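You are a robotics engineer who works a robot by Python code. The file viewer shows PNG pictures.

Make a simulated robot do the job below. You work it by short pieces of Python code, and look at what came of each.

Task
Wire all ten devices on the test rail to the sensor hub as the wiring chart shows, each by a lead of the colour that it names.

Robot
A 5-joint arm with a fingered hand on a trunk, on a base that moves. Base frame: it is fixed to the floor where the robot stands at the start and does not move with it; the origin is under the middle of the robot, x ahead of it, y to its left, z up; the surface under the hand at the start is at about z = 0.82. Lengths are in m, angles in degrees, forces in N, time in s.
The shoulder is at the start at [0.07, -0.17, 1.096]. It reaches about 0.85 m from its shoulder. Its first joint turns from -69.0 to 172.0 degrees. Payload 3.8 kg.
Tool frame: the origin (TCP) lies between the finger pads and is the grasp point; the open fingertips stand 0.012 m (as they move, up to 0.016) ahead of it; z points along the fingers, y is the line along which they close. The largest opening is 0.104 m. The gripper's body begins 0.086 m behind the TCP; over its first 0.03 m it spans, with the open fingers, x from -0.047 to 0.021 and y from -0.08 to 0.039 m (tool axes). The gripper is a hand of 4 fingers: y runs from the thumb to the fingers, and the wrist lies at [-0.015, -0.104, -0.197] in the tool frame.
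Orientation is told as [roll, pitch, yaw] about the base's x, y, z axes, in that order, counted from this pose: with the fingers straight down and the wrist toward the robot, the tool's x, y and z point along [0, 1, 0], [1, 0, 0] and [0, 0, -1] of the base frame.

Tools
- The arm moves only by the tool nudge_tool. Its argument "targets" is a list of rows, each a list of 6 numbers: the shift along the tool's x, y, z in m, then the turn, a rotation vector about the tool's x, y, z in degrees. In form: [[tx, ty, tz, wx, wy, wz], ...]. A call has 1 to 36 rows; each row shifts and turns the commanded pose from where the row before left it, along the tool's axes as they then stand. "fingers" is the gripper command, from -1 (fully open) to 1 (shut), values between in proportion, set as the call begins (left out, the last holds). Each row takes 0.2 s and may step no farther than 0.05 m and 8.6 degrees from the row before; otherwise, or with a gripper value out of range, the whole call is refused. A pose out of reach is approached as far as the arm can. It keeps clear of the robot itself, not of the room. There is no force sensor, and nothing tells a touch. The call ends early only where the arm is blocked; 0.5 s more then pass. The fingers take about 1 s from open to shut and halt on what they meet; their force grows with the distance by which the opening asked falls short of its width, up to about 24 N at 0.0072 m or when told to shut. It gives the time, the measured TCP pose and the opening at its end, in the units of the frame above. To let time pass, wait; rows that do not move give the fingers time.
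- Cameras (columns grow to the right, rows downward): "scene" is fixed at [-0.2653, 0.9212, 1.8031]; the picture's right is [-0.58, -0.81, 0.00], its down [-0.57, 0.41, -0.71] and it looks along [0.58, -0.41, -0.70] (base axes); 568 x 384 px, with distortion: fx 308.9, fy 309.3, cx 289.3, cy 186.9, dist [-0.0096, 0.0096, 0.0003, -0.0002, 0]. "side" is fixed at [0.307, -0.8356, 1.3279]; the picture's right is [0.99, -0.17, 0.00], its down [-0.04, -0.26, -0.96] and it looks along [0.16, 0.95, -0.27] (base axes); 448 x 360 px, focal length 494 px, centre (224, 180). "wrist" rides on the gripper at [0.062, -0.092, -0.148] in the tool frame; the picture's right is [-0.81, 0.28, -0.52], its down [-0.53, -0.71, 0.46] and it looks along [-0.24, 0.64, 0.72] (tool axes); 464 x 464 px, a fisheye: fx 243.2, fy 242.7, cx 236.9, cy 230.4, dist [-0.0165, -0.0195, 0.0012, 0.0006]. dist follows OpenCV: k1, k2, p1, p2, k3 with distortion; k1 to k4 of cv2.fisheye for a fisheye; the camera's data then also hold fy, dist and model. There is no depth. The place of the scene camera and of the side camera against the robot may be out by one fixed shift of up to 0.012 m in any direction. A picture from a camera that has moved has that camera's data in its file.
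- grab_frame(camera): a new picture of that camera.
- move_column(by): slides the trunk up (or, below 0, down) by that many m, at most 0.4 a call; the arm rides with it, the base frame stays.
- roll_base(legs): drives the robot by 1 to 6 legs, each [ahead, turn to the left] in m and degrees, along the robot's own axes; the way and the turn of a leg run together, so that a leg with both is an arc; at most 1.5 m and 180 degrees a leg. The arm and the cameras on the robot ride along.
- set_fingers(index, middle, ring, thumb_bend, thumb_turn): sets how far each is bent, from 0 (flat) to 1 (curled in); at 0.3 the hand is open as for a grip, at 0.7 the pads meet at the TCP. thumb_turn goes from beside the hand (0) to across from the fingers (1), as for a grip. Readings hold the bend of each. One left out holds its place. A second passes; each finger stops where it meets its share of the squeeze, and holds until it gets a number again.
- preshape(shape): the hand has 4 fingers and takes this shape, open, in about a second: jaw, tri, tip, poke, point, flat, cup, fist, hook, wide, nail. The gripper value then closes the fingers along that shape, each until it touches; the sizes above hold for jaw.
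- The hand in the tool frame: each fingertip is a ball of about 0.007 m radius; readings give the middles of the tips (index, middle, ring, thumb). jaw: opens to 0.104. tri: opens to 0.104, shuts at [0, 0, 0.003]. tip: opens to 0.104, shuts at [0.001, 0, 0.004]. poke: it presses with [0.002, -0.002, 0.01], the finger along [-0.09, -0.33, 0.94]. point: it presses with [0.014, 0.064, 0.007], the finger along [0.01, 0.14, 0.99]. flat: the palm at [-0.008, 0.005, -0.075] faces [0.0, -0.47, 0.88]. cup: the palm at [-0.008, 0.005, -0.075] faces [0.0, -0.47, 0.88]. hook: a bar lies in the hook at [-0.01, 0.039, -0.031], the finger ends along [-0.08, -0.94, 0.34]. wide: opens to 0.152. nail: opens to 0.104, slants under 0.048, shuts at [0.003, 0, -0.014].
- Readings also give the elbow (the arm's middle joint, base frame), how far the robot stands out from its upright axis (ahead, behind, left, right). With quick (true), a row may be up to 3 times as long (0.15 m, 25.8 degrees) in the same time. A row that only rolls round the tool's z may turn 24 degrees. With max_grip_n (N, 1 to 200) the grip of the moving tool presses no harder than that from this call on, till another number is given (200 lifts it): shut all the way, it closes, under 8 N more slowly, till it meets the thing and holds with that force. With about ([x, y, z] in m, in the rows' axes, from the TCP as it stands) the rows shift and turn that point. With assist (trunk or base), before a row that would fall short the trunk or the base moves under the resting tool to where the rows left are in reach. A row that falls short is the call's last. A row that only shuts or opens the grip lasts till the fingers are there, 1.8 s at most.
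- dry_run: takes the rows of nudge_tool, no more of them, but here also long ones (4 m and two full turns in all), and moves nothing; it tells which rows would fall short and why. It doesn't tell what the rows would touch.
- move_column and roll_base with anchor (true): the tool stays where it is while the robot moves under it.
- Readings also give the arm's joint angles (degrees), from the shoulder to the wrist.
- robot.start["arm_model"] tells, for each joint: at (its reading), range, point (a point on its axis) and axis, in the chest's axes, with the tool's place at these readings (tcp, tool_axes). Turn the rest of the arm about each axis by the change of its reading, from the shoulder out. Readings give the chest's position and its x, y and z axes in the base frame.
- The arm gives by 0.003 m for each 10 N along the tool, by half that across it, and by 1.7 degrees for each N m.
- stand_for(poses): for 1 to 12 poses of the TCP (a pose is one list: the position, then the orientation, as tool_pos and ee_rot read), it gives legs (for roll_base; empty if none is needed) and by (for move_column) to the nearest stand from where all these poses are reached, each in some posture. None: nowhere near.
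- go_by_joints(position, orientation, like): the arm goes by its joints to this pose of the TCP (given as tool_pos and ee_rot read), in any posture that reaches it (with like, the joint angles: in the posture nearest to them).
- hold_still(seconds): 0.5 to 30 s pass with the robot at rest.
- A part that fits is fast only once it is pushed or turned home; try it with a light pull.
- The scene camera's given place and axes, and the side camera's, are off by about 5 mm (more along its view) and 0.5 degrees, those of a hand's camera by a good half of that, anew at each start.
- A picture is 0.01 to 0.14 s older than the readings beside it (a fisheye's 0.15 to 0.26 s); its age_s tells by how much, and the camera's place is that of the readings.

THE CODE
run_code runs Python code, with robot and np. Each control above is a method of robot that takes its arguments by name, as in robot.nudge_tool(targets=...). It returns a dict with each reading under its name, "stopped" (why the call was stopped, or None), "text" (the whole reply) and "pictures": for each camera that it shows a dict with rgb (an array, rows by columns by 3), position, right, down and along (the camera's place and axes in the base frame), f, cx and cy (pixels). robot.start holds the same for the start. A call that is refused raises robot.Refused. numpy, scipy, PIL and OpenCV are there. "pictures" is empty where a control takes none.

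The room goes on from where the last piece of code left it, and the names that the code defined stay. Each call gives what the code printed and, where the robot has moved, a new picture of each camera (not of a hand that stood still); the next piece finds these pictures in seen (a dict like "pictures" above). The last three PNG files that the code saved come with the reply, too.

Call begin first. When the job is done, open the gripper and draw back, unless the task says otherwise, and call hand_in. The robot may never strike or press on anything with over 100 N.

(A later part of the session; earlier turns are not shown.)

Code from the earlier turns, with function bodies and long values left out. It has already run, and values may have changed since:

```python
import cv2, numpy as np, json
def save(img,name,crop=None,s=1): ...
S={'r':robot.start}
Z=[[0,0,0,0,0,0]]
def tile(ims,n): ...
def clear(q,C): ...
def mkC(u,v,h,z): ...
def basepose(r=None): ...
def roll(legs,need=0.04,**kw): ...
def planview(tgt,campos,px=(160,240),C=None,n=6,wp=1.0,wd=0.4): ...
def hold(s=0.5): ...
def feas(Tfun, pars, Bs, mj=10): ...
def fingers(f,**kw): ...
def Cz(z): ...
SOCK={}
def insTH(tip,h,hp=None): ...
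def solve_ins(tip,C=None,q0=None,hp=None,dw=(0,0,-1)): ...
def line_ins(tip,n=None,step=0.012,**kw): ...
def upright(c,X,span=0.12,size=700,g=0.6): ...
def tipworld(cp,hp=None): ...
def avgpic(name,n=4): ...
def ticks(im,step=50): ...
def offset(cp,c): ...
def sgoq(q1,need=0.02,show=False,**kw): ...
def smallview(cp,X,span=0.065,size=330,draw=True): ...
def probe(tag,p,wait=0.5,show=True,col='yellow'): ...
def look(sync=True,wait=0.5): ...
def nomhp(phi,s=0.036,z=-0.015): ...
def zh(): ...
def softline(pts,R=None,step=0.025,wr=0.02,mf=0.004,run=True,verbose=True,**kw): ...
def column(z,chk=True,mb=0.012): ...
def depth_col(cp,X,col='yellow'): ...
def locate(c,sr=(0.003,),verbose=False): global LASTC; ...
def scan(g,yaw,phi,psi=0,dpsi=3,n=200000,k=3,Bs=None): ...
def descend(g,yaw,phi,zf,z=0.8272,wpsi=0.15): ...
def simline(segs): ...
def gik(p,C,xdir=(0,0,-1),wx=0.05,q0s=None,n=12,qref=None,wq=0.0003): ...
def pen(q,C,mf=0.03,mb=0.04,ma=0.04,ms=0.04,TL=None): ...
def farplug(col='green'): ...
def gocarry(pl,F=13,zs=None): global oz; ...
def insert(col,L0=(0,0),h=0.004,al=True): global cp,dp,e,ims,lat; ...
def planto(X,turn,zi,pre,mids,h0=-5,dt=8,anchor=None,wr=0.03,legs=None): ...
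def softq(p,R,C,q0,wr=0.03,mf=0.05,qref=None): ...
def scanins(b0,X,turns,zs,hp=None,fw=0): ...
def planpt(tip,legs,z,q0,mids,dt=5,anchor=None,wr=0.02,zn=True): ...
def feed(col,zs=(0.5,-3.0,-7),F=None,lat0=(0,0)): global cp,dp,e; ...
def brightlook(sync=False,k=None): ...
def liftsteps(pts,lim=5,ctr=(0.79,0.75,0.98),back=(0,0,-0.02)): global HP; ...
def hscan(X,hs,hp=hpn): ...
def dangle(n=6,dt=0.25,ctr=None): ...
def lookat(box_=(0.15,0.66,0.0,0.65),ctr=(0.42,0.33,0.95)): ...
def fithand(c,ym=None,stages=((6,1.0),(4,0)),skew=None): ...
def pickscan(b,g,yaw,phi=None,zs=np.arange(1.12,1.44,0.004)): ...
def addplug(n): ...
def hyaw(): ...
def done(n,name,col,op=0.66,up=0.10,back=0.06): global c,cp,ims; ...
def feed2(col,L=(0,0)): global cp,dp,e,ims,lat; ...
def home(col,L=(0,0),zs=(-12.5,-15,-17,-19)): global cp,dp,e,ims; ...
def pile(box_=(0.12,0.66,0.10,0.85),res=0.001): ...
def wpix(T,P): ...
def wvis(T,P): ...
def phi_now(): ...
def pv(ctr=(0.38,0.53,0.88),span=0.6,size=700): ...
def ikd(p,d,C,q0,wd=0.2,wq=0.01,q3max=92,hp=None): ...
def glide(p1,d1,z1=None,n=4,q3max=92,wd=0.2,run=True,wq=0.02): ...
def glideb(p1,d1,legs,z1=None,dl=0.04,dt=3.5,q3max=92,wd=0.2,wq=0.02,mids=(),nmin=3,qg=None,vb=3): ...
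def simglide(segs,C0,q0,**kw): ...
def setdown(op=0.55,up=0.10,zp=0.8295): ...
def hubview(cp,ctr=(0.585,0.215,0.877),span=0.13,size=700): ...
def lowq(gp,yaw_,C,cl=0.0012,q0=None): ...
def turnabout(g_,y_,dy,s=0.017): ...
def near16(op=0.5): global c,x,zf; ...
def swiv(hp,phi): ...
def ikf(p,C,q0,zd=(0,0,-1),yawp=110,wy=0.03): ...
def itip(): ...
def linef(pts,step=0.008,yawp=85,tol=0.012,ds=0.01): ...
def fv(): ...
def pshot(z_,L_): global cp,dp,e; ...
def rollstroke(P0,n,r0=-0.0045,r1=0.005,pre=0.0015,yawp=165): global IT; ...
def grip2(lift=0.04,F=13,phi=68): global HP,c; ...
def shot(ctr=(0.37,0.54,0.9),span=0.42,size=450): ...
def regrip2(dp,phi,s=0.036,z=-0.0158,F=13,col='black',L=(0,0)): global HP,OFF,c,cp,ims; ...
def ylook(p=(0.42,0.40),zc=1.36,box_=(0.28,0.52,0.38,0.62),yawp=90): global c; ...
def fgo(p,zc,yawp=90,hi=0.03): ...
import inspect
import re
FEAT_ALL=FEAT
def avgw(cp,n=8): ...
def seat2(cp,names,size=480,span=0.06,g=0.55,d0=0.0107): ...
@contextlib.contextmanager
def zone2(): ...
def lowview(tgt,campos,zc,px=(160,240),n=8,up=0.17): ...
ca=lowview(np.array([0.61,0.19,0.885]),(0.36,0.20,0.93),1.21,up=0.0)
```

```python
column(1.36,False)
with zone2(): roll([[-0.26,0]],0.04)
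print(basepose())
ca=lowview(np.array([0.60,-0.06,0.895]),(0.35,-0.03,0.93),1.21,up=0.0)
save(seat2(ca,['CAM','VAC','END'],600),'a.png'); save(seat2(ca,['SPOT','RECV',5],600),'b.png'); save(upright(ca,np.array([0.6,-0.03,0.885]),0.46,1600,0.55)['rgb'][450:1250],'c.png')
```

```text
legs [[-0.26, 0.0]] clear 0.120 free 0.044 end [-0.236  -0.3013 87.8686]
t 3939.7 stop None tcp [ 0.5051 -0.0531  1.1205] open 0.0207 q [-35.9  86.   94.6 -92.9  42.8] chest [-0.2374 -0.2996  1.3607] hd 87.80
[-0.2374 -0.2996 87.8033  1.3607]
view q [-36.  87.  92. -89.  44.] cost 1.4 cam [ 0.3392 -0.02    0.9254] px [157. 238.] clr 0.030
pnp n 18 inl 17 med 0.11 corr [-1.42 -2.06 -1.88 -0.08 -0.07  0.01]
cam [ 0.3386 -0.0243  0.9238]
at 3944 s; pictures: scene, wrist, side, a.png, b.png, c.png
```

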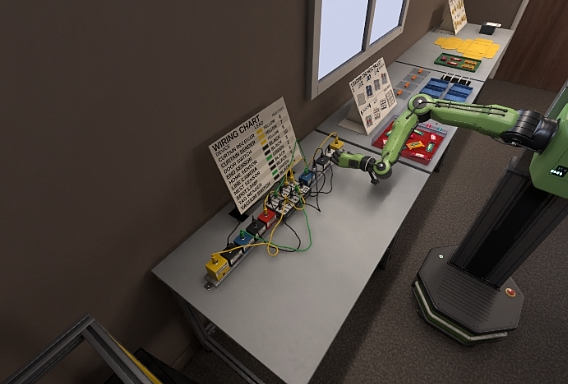

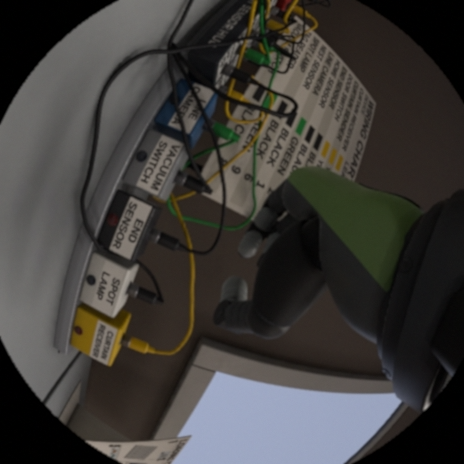

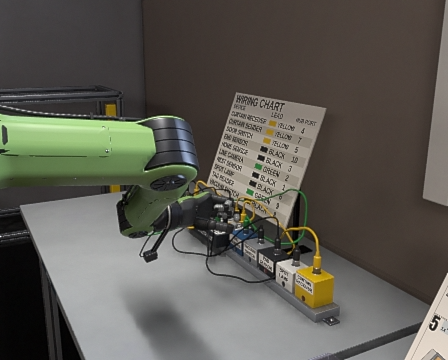

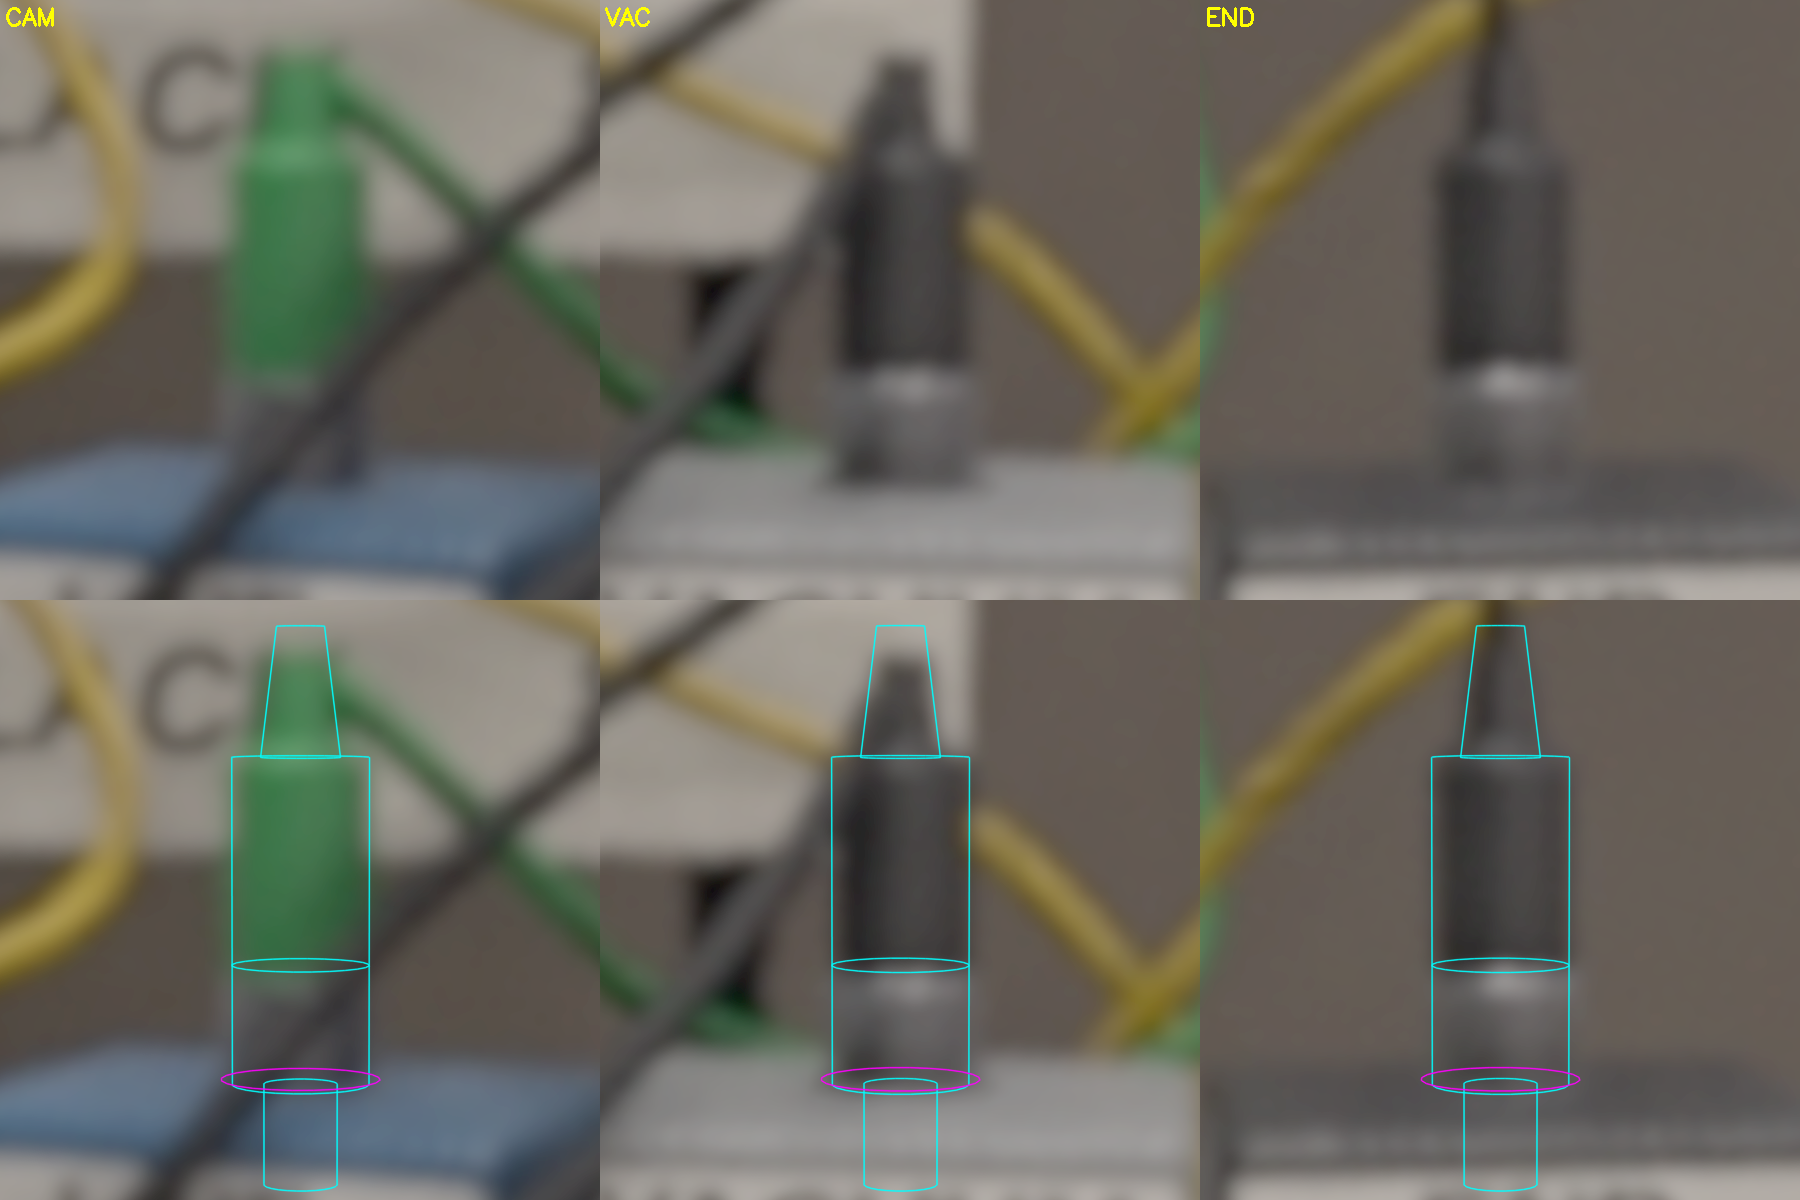

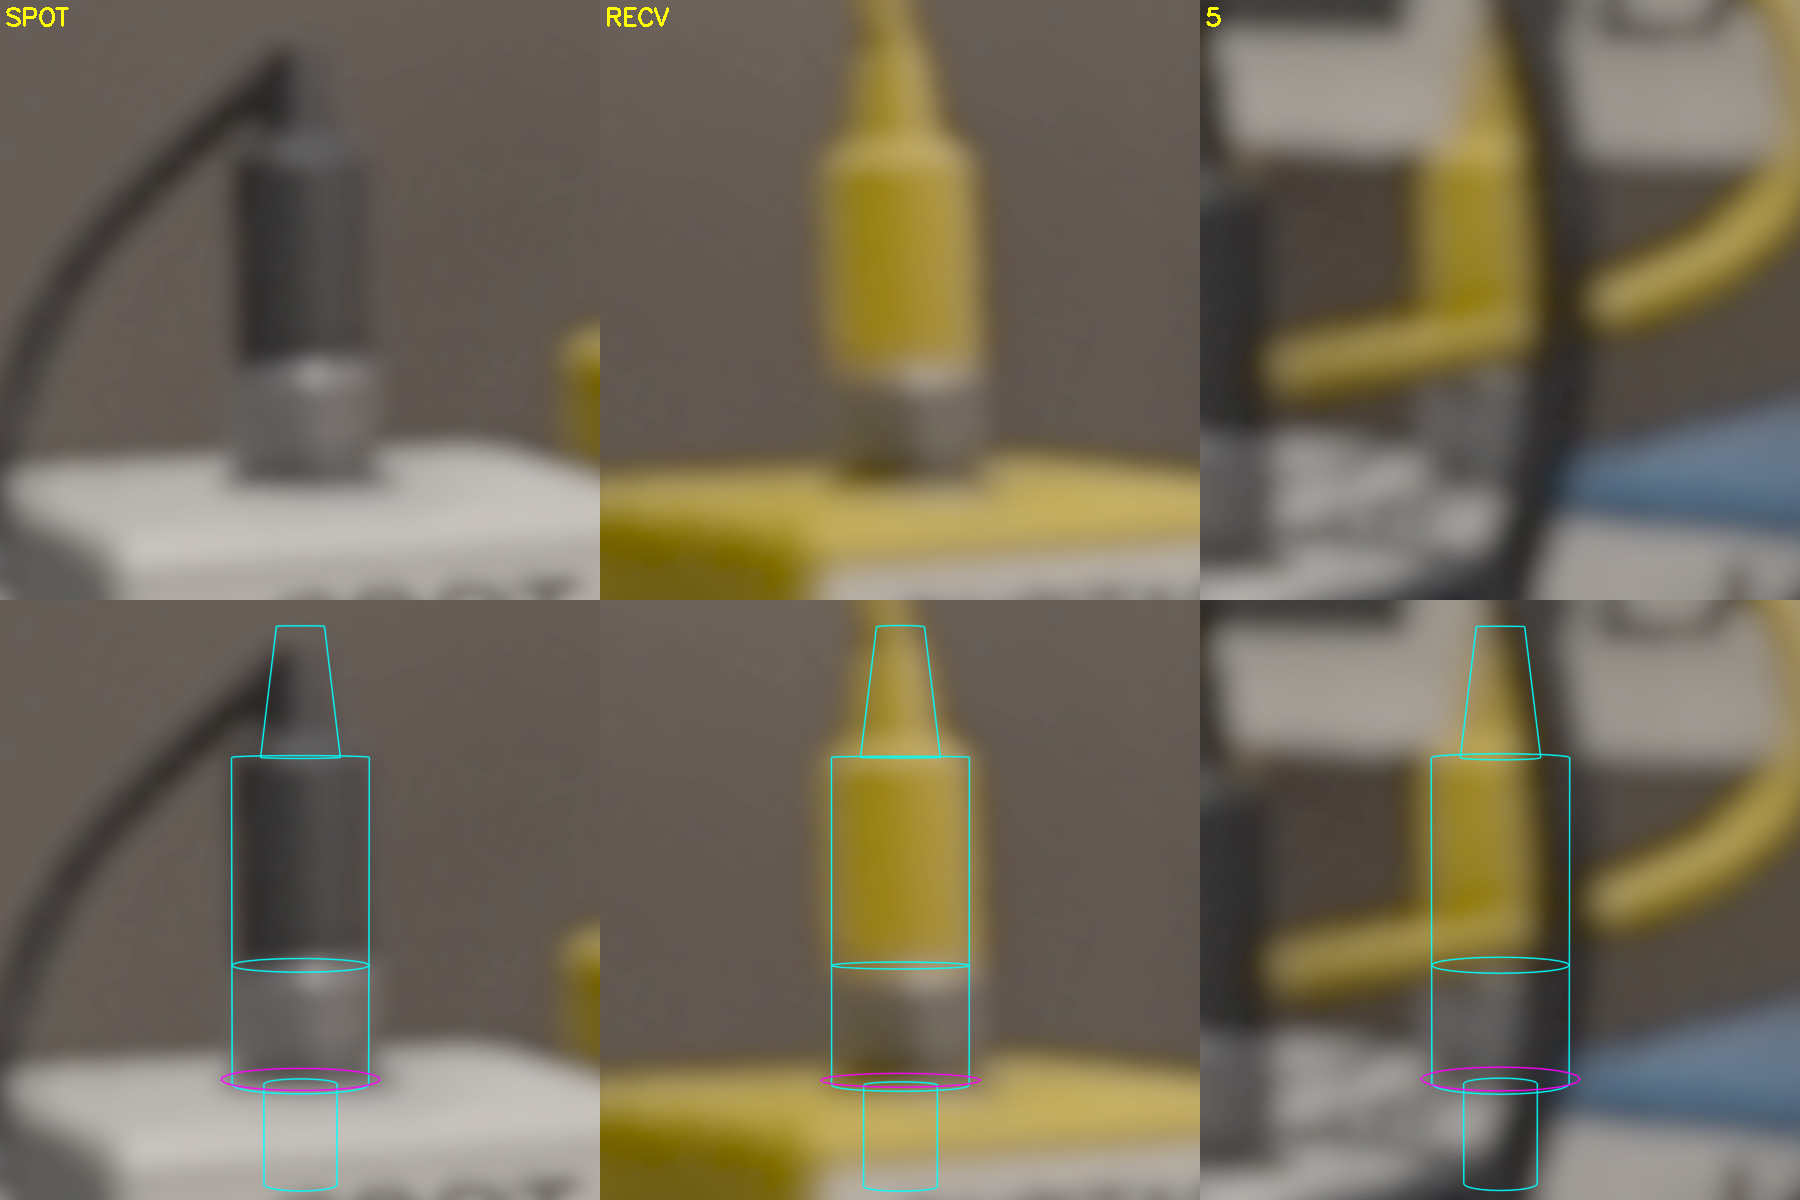

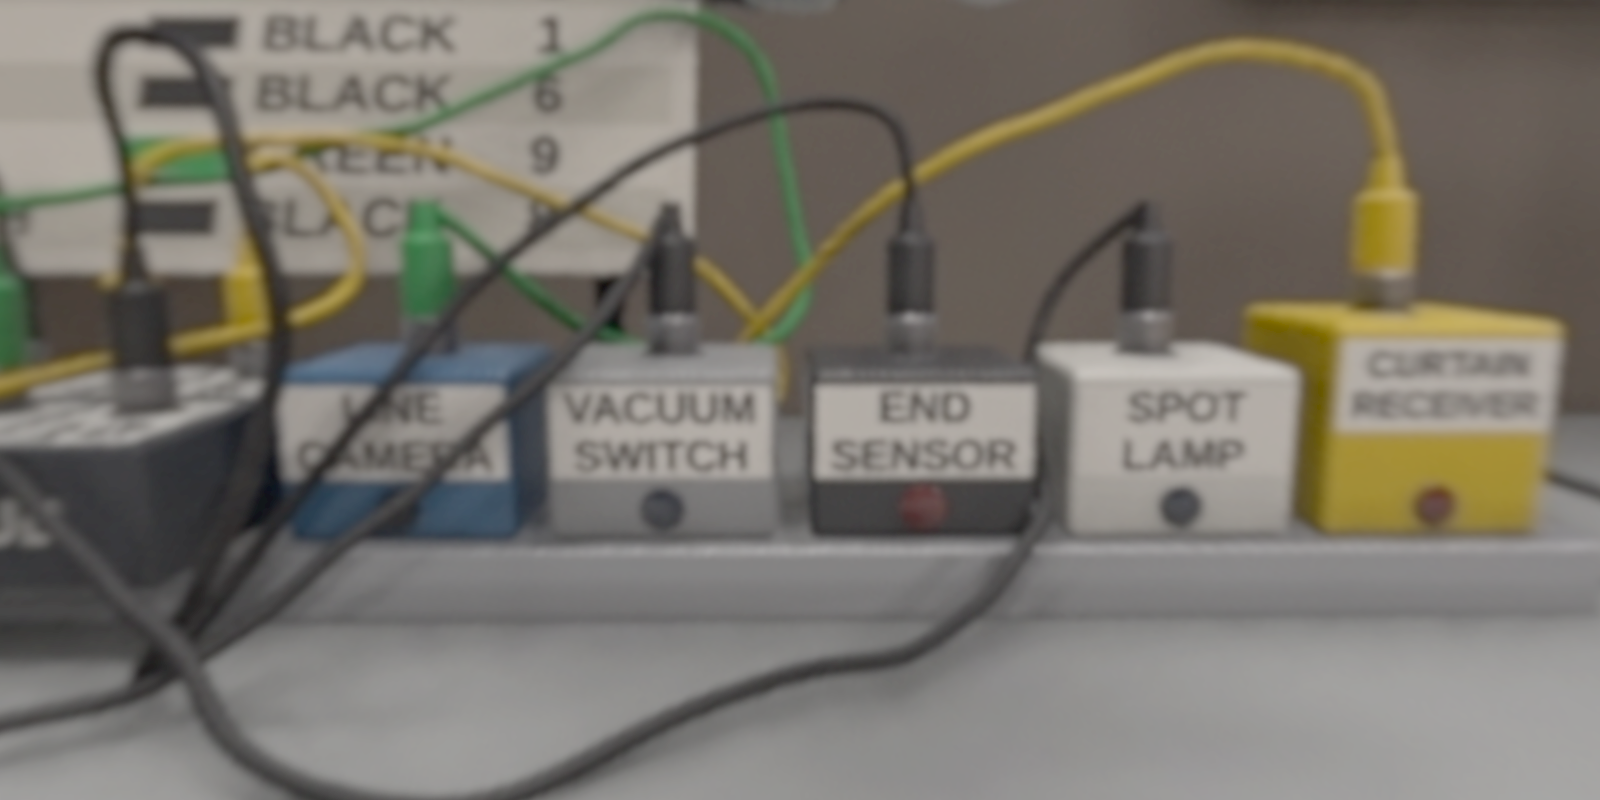

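```python
column(1.36,False)
X=SOCK['DOOR'].copy(); HP=nomhp(70,0.037,-0.0158)
for v in (-0.18,-0.12,-0.06,0.0,0.06):
    print('v',v); scanins(np.array([-0.225,v,88.]),X,(-15,-8,0),(1.08,1.14))
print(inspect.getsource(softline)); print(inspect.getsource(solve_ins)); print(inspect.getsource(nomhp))
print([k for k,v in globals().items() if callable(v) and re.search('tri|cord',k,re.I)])
```

```text
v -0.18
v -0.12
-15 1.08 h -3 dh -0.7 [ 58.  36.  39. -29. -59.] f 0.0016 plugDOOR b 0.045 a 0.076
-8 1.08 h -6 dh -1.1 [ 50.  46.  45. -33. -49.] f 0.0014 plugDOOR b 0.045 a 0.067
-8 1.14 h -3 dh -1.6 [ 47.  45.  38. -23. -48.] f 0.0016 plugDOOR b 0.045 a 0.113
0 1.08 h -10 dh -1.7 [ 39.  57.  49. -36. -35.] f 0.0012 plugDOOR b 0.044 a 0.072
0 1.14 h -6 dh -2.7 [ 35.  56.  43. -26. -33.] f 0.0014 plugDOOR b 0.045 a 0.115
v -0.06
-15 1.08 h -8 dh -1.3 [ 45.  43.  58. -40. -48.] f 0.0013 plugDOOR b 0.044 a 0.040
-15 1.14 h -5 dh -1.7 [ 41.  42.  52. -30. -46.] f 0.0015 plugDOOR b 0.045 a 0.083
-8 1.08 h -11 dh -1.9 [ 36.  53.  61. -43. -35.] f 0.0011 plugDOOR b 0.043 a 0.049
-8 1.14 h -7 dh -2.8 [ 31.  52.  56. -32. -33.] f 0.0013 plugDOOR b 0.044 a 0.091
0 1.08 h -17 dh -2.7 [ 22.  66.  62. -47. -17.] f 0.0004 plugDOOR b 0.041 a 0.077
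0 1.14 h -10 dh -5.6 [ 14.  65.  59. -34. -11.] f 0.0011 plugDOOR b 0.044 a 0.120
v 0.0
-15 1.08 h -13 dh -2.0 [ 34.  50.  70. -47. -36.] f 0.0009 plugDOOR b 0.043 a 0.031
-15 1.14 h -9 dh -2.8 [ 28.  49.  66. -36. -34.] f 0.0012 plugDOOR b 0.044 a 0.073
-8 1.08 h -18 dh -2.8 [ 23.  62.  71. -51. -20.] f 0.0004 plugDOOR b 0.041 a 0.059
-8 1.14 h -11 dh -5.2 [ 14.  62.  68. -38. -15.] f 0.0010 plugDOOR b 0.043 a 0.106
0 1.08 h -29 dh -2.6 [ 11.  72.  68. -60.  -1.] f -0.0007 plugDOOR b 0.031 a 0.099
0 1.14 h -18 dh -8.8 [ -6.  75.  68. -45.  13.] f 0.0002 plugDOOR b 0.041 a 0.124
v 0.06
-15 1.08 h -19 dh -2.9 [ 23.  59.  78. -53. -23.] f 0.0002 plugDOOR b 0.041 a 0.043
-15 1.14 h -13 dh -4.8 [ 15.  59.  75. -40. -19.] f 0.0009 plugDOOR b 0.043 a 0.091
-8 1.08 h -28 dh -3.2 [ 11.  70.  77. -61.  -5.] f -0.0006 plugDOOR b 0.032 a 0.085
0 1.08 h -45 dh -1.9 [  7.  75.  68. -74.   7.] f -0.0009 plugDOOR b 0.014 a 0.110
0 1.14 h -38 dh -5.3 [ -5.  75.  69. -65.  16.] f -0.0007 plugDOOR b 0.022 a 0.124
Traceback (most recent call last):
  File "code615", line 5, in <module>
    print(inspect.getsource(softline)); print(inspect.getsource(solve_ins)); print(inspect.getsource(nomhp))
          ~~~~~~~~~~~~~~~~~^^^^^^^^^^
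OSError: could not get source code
at 3946 s; pictures: scene, wrist, side
```

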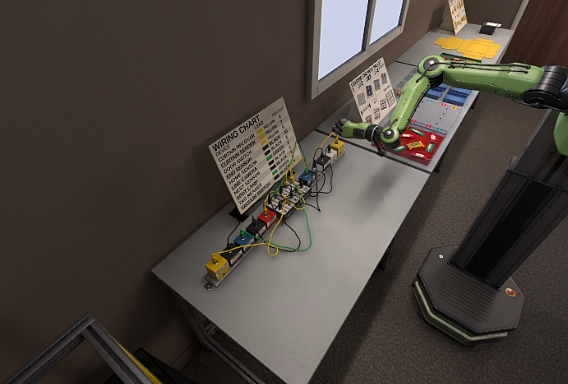

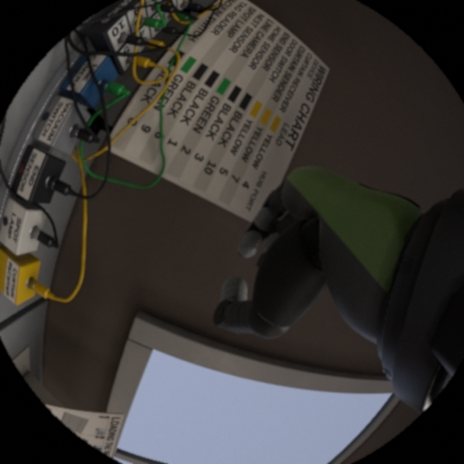

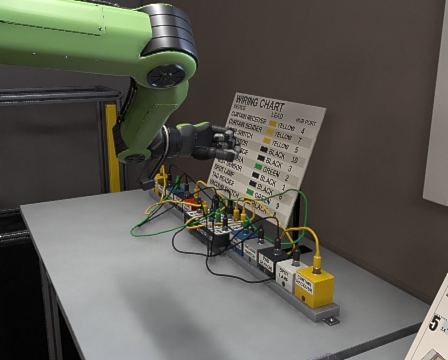

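```python
with zone2(): roll([[0.10,0],[0,-6],[0.11,0]],0.04)
print(basepose())
ZI=1.10; b1=np.r_[basepose()[:3],ZI]; C1=mkC(*b1)
hs,q=feas(lambda h:insTH(X+[0,0,-0.01],h),np.arange(-40,21,4),b1[None],mj=5); q=q[0]; print(hs,q.round(0)); qI=q.copy()
for t in (0.25,0.5,0.75,1): q=solve_ins(X+np.array([-0.09,0.01,-0.009])*t,C1,q)
qP=q.copy(); print(qP.round(0),clear(qP,C1),clear(qI,C1))
with zone2(): sgoq(qP,0.03)
fingers(0.55); column(ZI+0.07)
c=look(); cp=locate(c,(0.006,0.003),verbose=True); ca1=avgw(cp); s_=avgpic('side',6); sc=avgpic('scene',6)
save(ticks(upright(ca1,np.array([0.57,0.35,0.9]),0.26,1100,0.55)['rgb'].copy()),'a.png')
save(np.hstack([ticks(upright(s_,np.array([0.56,0.35,0.9]),0.26,800,0.7)['rgb'].copy()),ticks(upright(sc,np.array([0.56,0.35,0.9]),0.3,800,0.7)['rgb'].copy())]),'b.png')
```

```text
legs [[0.1, 0.0], [0.0, -6.0], [0.11, 0.0]] clear 0.111 free 0.046 end [-0.2183 -0.0914 81.7907]
t 3948.7 stop None tcp [0.5588 0.078  1.1175] open 0.0207 q [-36.4  86.7  92.6 -89.6  44.3] chest [-0.2185 -0.09    1.357 ] hd 81.66
[-0.2185 -0.09   81.6633  1.357 ]
[-7.9258] [ 37.  52.  56. -37. -37.]
[ 22.  54.  82. -51. -27.] {'f': (np.float64(0.04840521968962601), 'hub'), 'b': (np.float64(0.06409238970137417), 'table'), 'a': (np.float64(0.040946560684827604), 'table'), 's': np.float64(0.232573098714715)} {'f': (np.float64(0.001302659906738341), 'plugDOOR'), 'b': (np.float64(0.044251393826914835), 'railL'), 'a': (np.float64(0.06566074895175011), 'table'), 's': np.float64(0.23606769756457757)}
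open 0.0237 tips [[0.0028, 0.0191, -0.0139], [-0.008, -0.0036, -0.0463]] [0.0022, -0.0197, -0.0155]
pnp n 17 inl 14 med 0.16 corr [ 0.53 -0.53 -1.1   0.07 -0.23  0.15]
at 3956 s; pictures: scene, wrist, side, a.png, b.png
```

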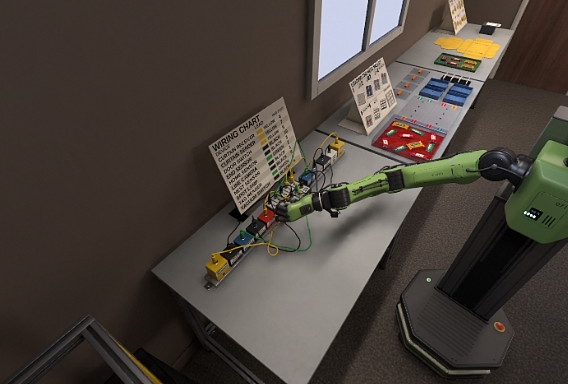

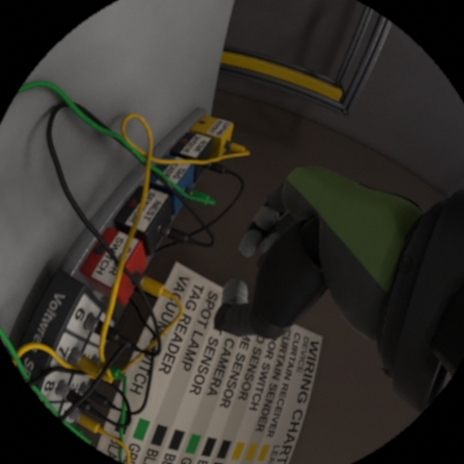

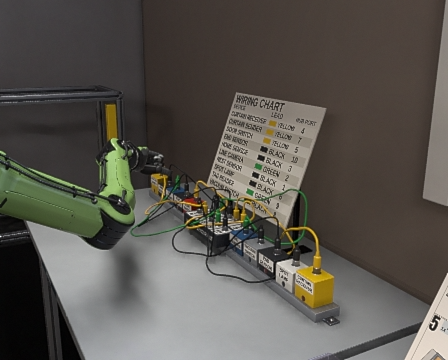

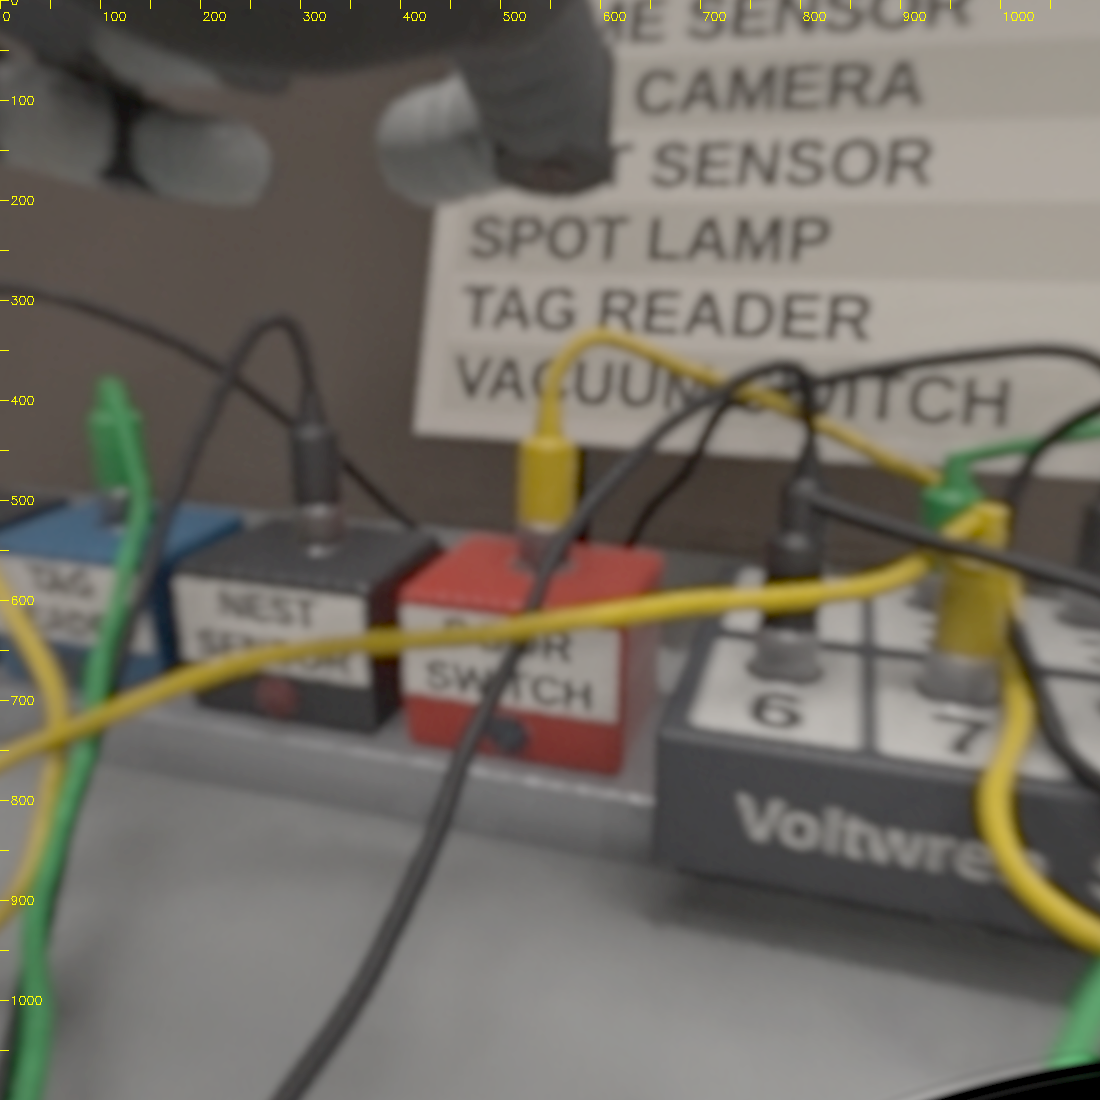

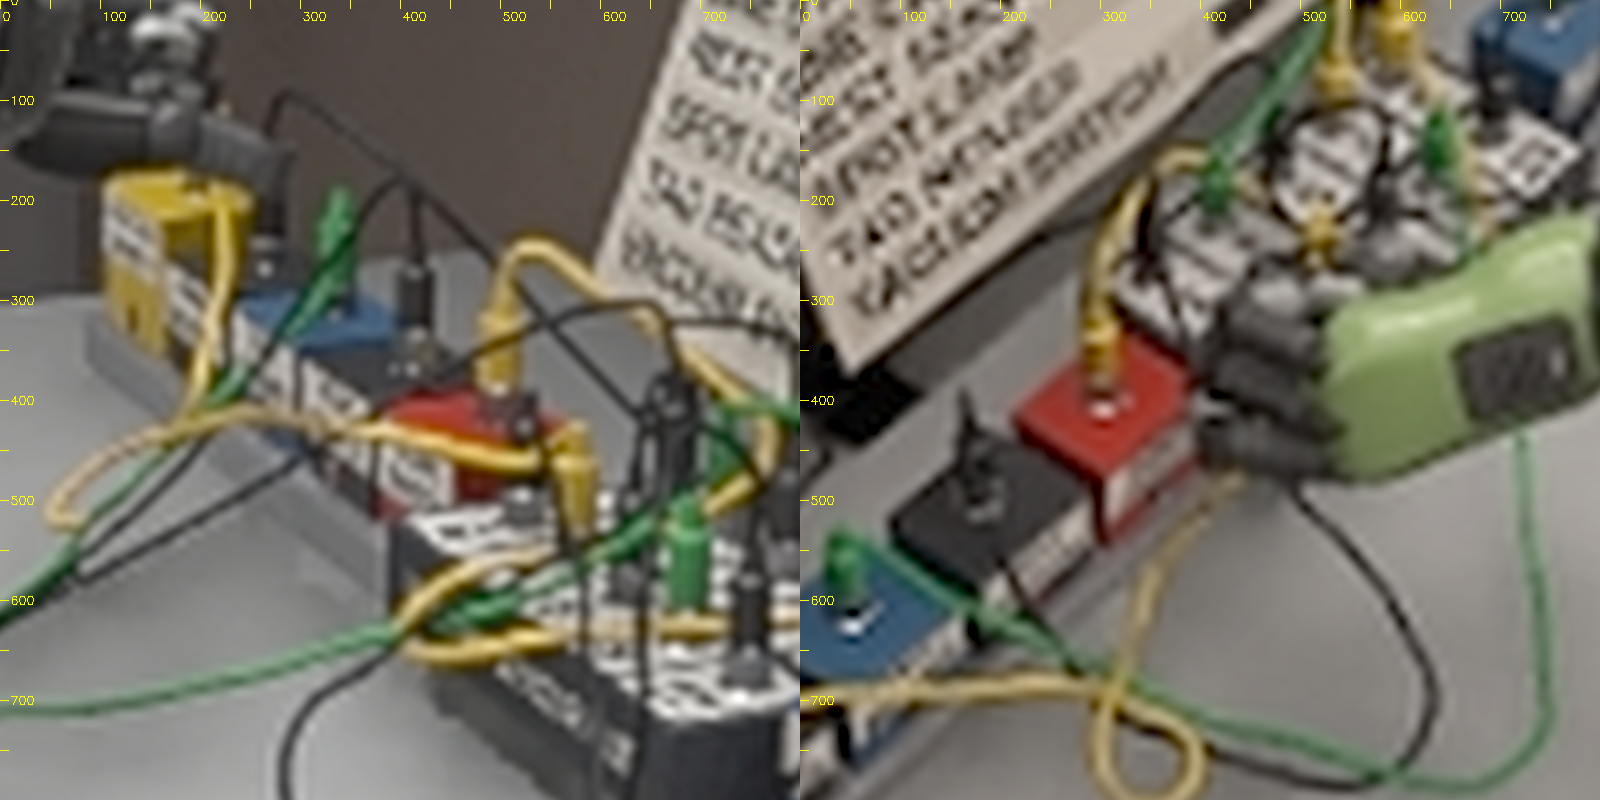

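```python
HP=nomhp(70,0.037,-0.0158); tgt=X-[0,0,0.009]; OFF=offset(cp,c); print(OFF)
line_ins(tgt+[-0.06,0.008,0.085]-OFF); column(ZI+0.03,False); 
line_ins(tgt+[-0.05,0.007,0.045]-OFF); column(ZI+0.01,False)
line_ins(tgt+[-0.03,0.004,0.017]-OFF)
c=look(); cp=locate(c,verbose=True); ca=avgw(cp,6); print('depth',depth_col(ca,X,'yellow'),(tipworld(cp)[0]-tgt)*1000,S['q'].round(0))
save(np.hstack([upright(ca,np.array([0.59,0.35,0.91]),0.14,1000,0.55)['rgb'],seat2(ca,['DOOR'],500)]),'a.png')
save(upright(avgpic('side',6),np.array([0.56,0.35,0.9]),0.26,800,0.7)['rgb'],'b.png')
```

```text
[ 0.0004 -0.0001 -0.0004]
pnp n 15 inl 9 med 0.30 corr [ 0.73 -0.03 -2.08 -0.01 -0.19  0.06]
depth 7.64602713833928 [-29.1492   3.8876  15.5406] [ 32.  53.  66. -44. -33.]
at 3961 s; pictures: scene, wrist, side, a.png, b.png
```

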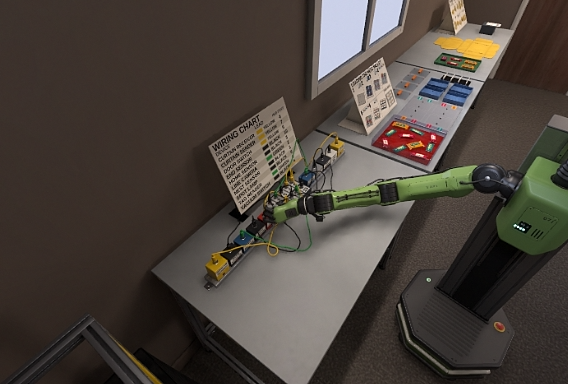

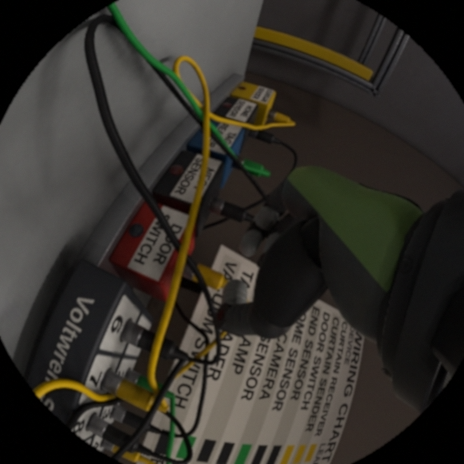

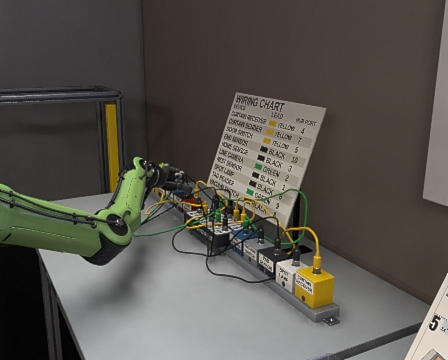

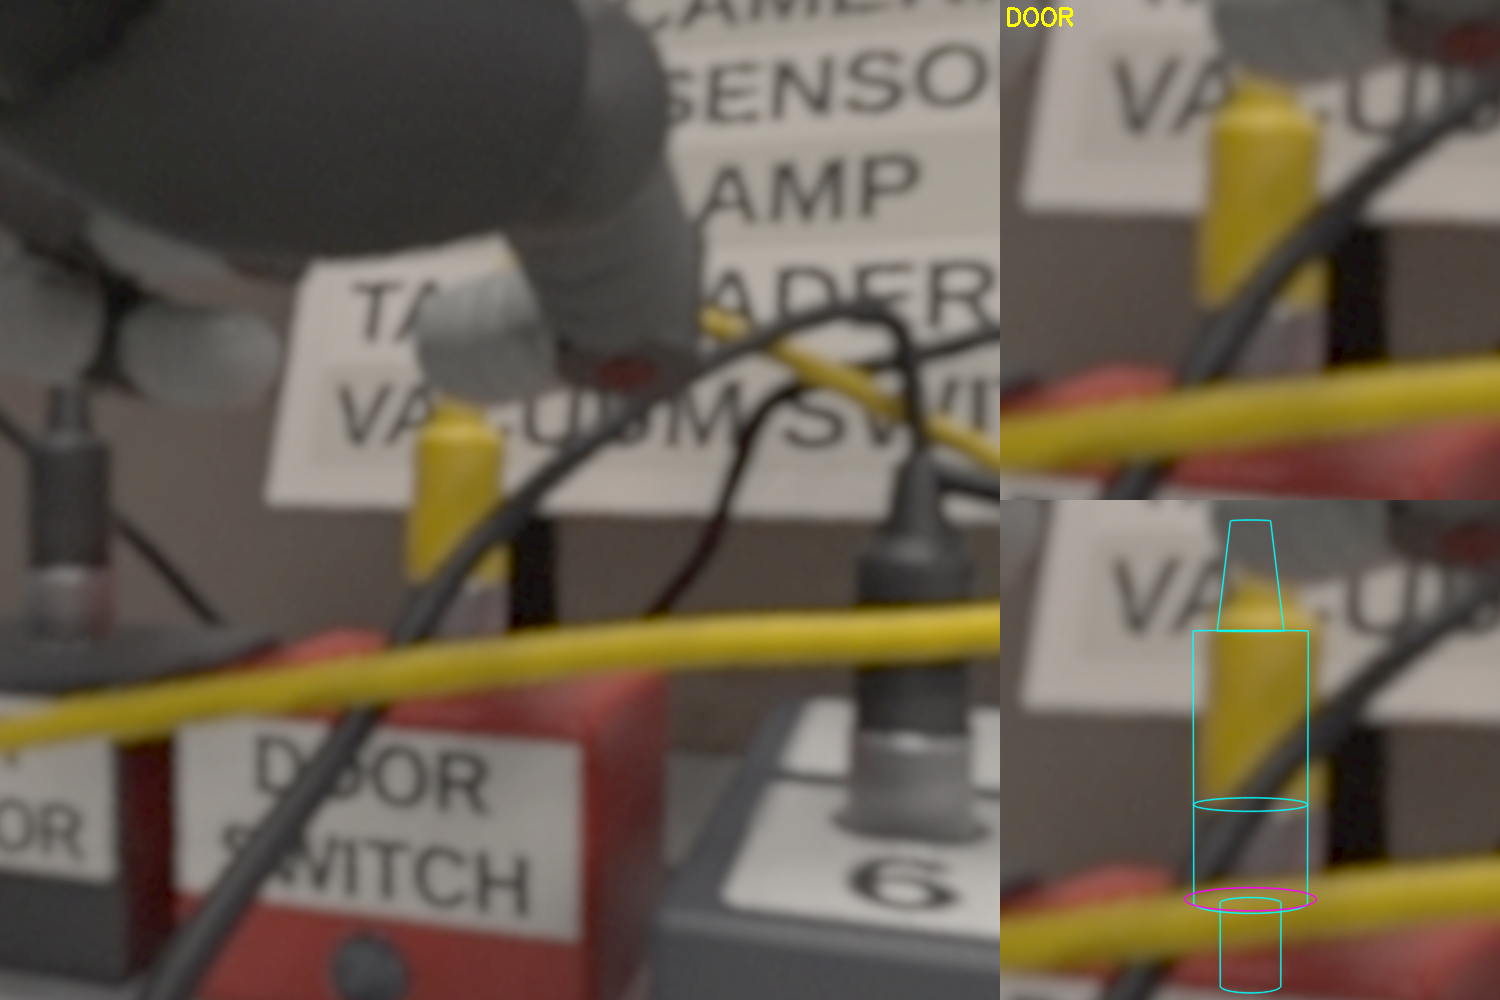

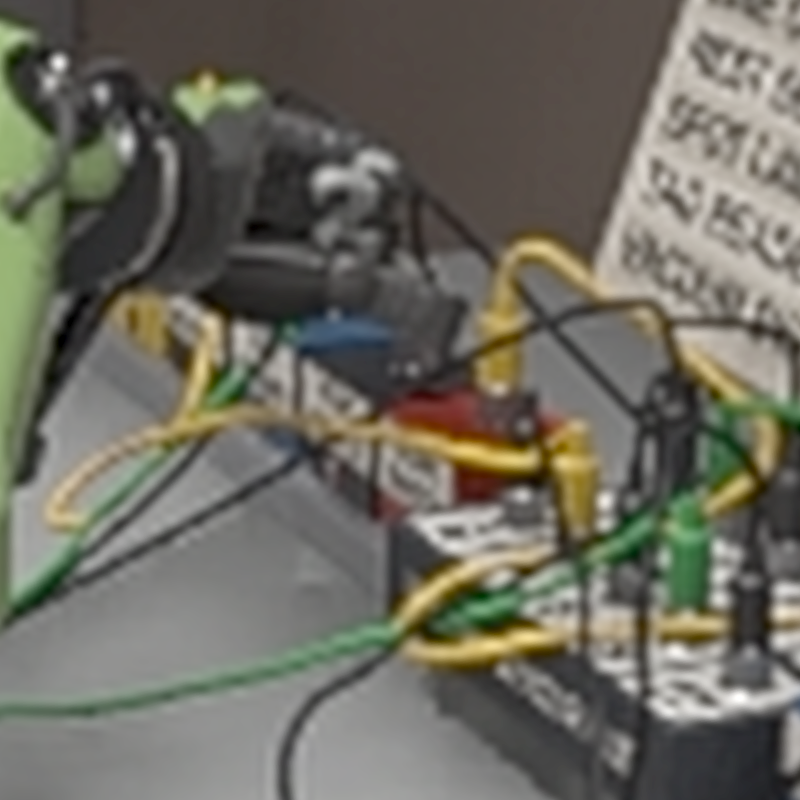

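```python
X=SOCK['DOOR']+[-0.0002,-0.0013,0]; ims=[]; OFF=offset(cp,c)
line_ins(X-[0,0,0.009]+[-0.015,0.002,0.008]-OFF); column(ZI,False)
c=look(); cp=locate(c); HP=nomhp(70,0.038,-0.0158); OFF=offset(cp,c); tgt=X-[0,0,0.009]
for k in range(3):
    line_ins(tgt-OFF); c=look(False); cp=locate(c,verbose=True); e=(tipworld(cp)[0]-tgt)*1000; print('err',e.round(1))
    if np.linalg.norm(e)<1.0: break
    OFF=OFF+0.6*e/1000
ca=avgw(cp,6); ca0=ca
save(np.hstack([upright(ca,np.array([0.59,0.35,0.91]),0.14,1000,0.55)['rgb'],np.vstack([smallview(ca,X,size=500,draw=False),smallview(ca,X,size=500)])]),'a.png')
save(upright(avgpic('side',6),np.array([0.58,0.35,0.91]),0.18,800,0.7)['rgb'],'b.png')
```

```text
pnp n 14 inl 9 med 0.23 corr [ 0.37  1.09 -1.72  0.04 -0.12  0.03]
err [-1.2  0.6 -0.6]
pnp n 13 inl 9 med 0.26 corr [ 0.14  0.55 -2.13 -0.12 -0.2  -0.05]
err [-0.1 -0.5 -0.1]
at 3965 s; pictures: scene, wrist, side, a.png, b.png
```

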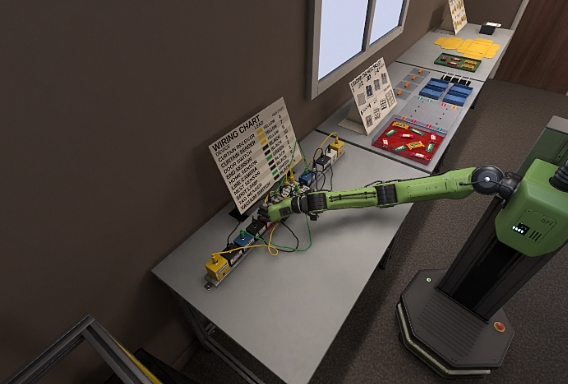

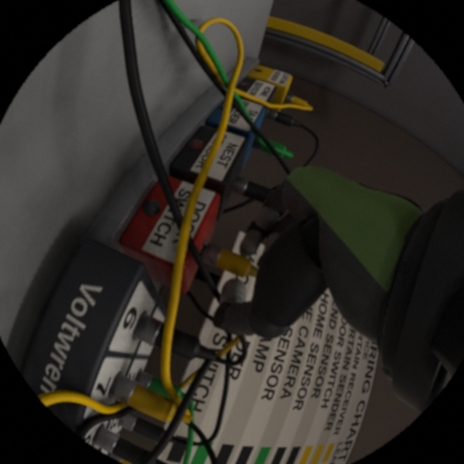

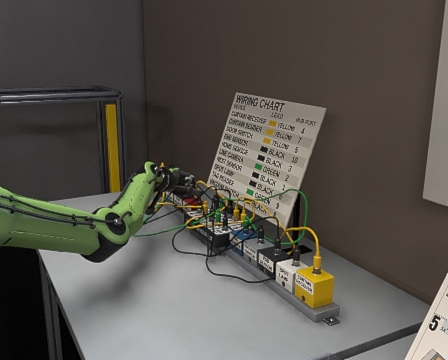

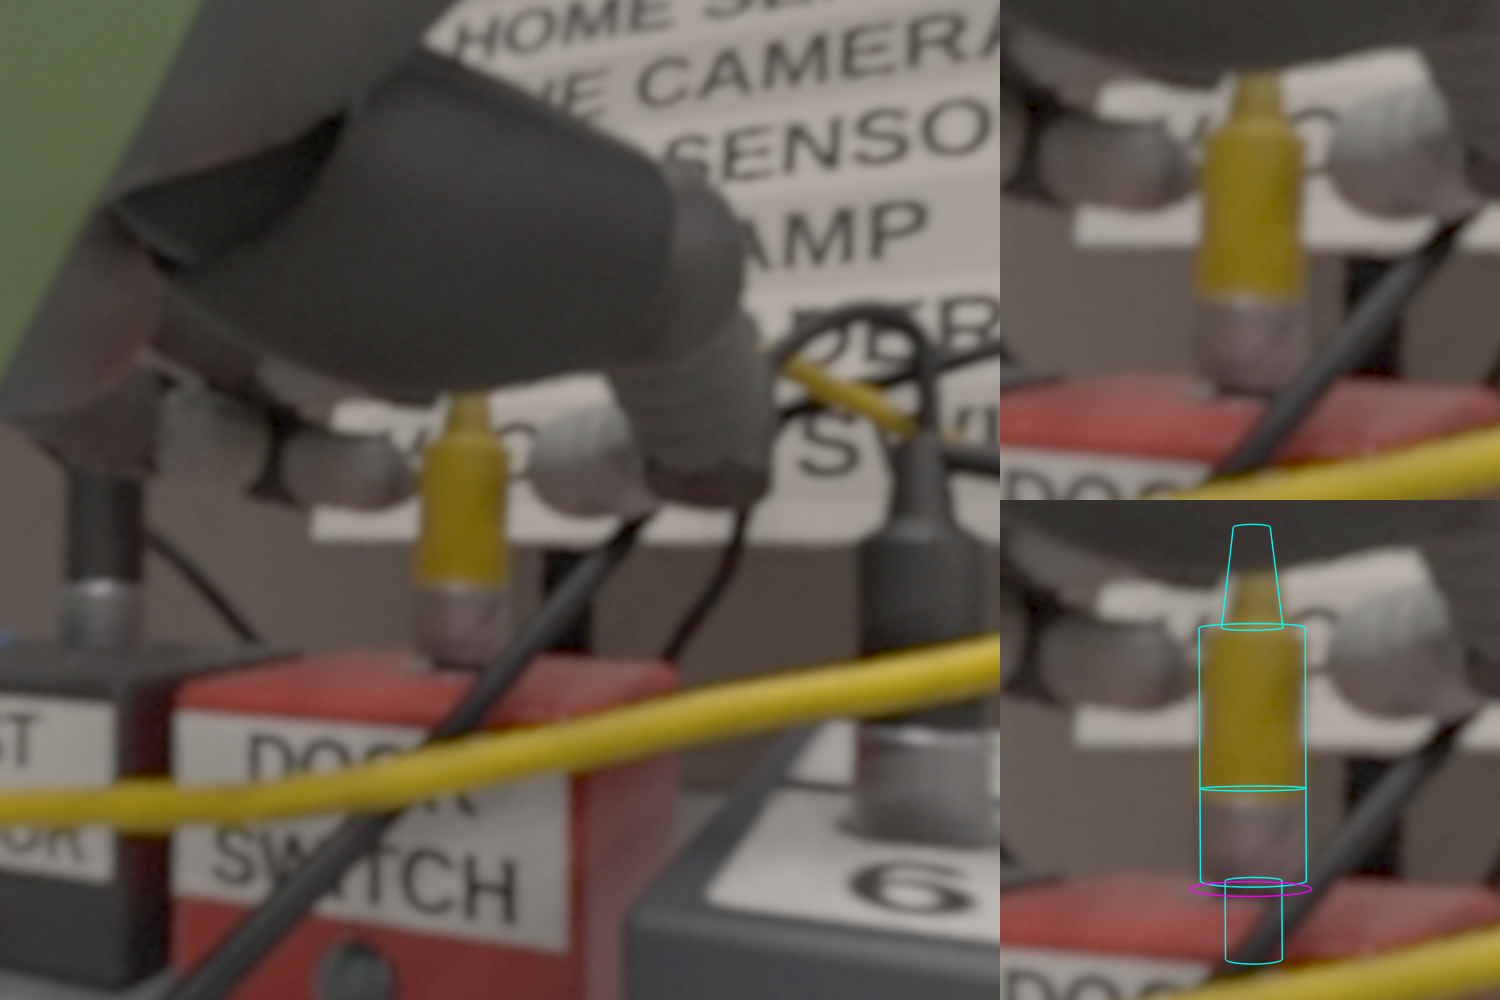

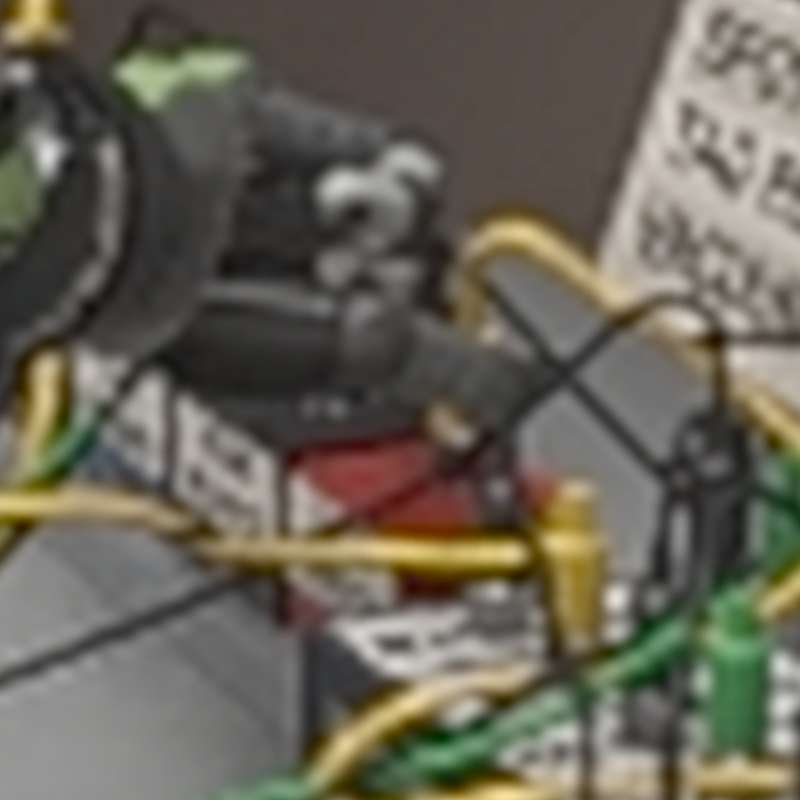

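```python
ims=[smallview(ca0,X,size=384,draw=False)]; print('depth before',depth_col(ca0,X,'yellow'))
fingers(1.0,max_grip_n=5); hold(0.5); robot.nudge_tool(targets=Z,fingers=1.0,max_grip_n=14); c=look(False); cp=locate(c); ims.append(smallview(cp,X,size=384,draw=False))
print('open',S['r']['opening'],'depth %.1f'%depth_col(cp,X,'yellow'),S['r']['fingertips'])
lat=np.array([0.3,-0.3])
for z_ in (-12,-15,-18,-21):
    e,dp,cp=probe('push',(round(float(lat[0]),1),round(float(lat[1]),1),z_),col='yellow'); lat=lat-0.6*e[:2]
    if S['r']['opening']<0.006: break
save(tile(ims,3),'a.png')
```

```text
depth before 10.195211783375031
open 0.0104 tips [[0.0038, 0.0123, -0.0129], [-0.008, -0.0022, -0.0498]] [0.001, -0.0137, -0.0142]
open 0.009 depth 10.3 [[0.003, 0.0103, -0.0134], [-0.0078, -0.0021, -0.0577], [-0.0249, -0.0043, -0.0655], [0.0026, -0.013, -0.0143]]
push (0.3, -0.3, -12) hand [ 0.3  0.  -9.7] depth 10.4 open 0.009 [0.003, 0.0103, -0.0134] [0.0021, -0.013, -0.0148]
push (0.1, -0.3, -15) hand [ -1.    0.8 -10. ] depth 10.2 open 0.009 [0.003, 0.0103, -0.0134] [0.0023, -0.0128, -0.0161]
push (0.7, -0.8, -18) hand [ -1.    0.6 -11.2] depth 11.4 open 0.009 [0.003, 0.0103, -0.0134] [0.0023, -0.0128, -0.0161]
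push (1.3, -1.2, -21) hand [ -0.8   1.2 -12.8] depth 11.4 open 0.0088 [0.003, 0.0103, -0.0134] [0.0007, -0.0125, -0.0158]
at 3972 s; pictures: scene, wrist, side, a.png
```

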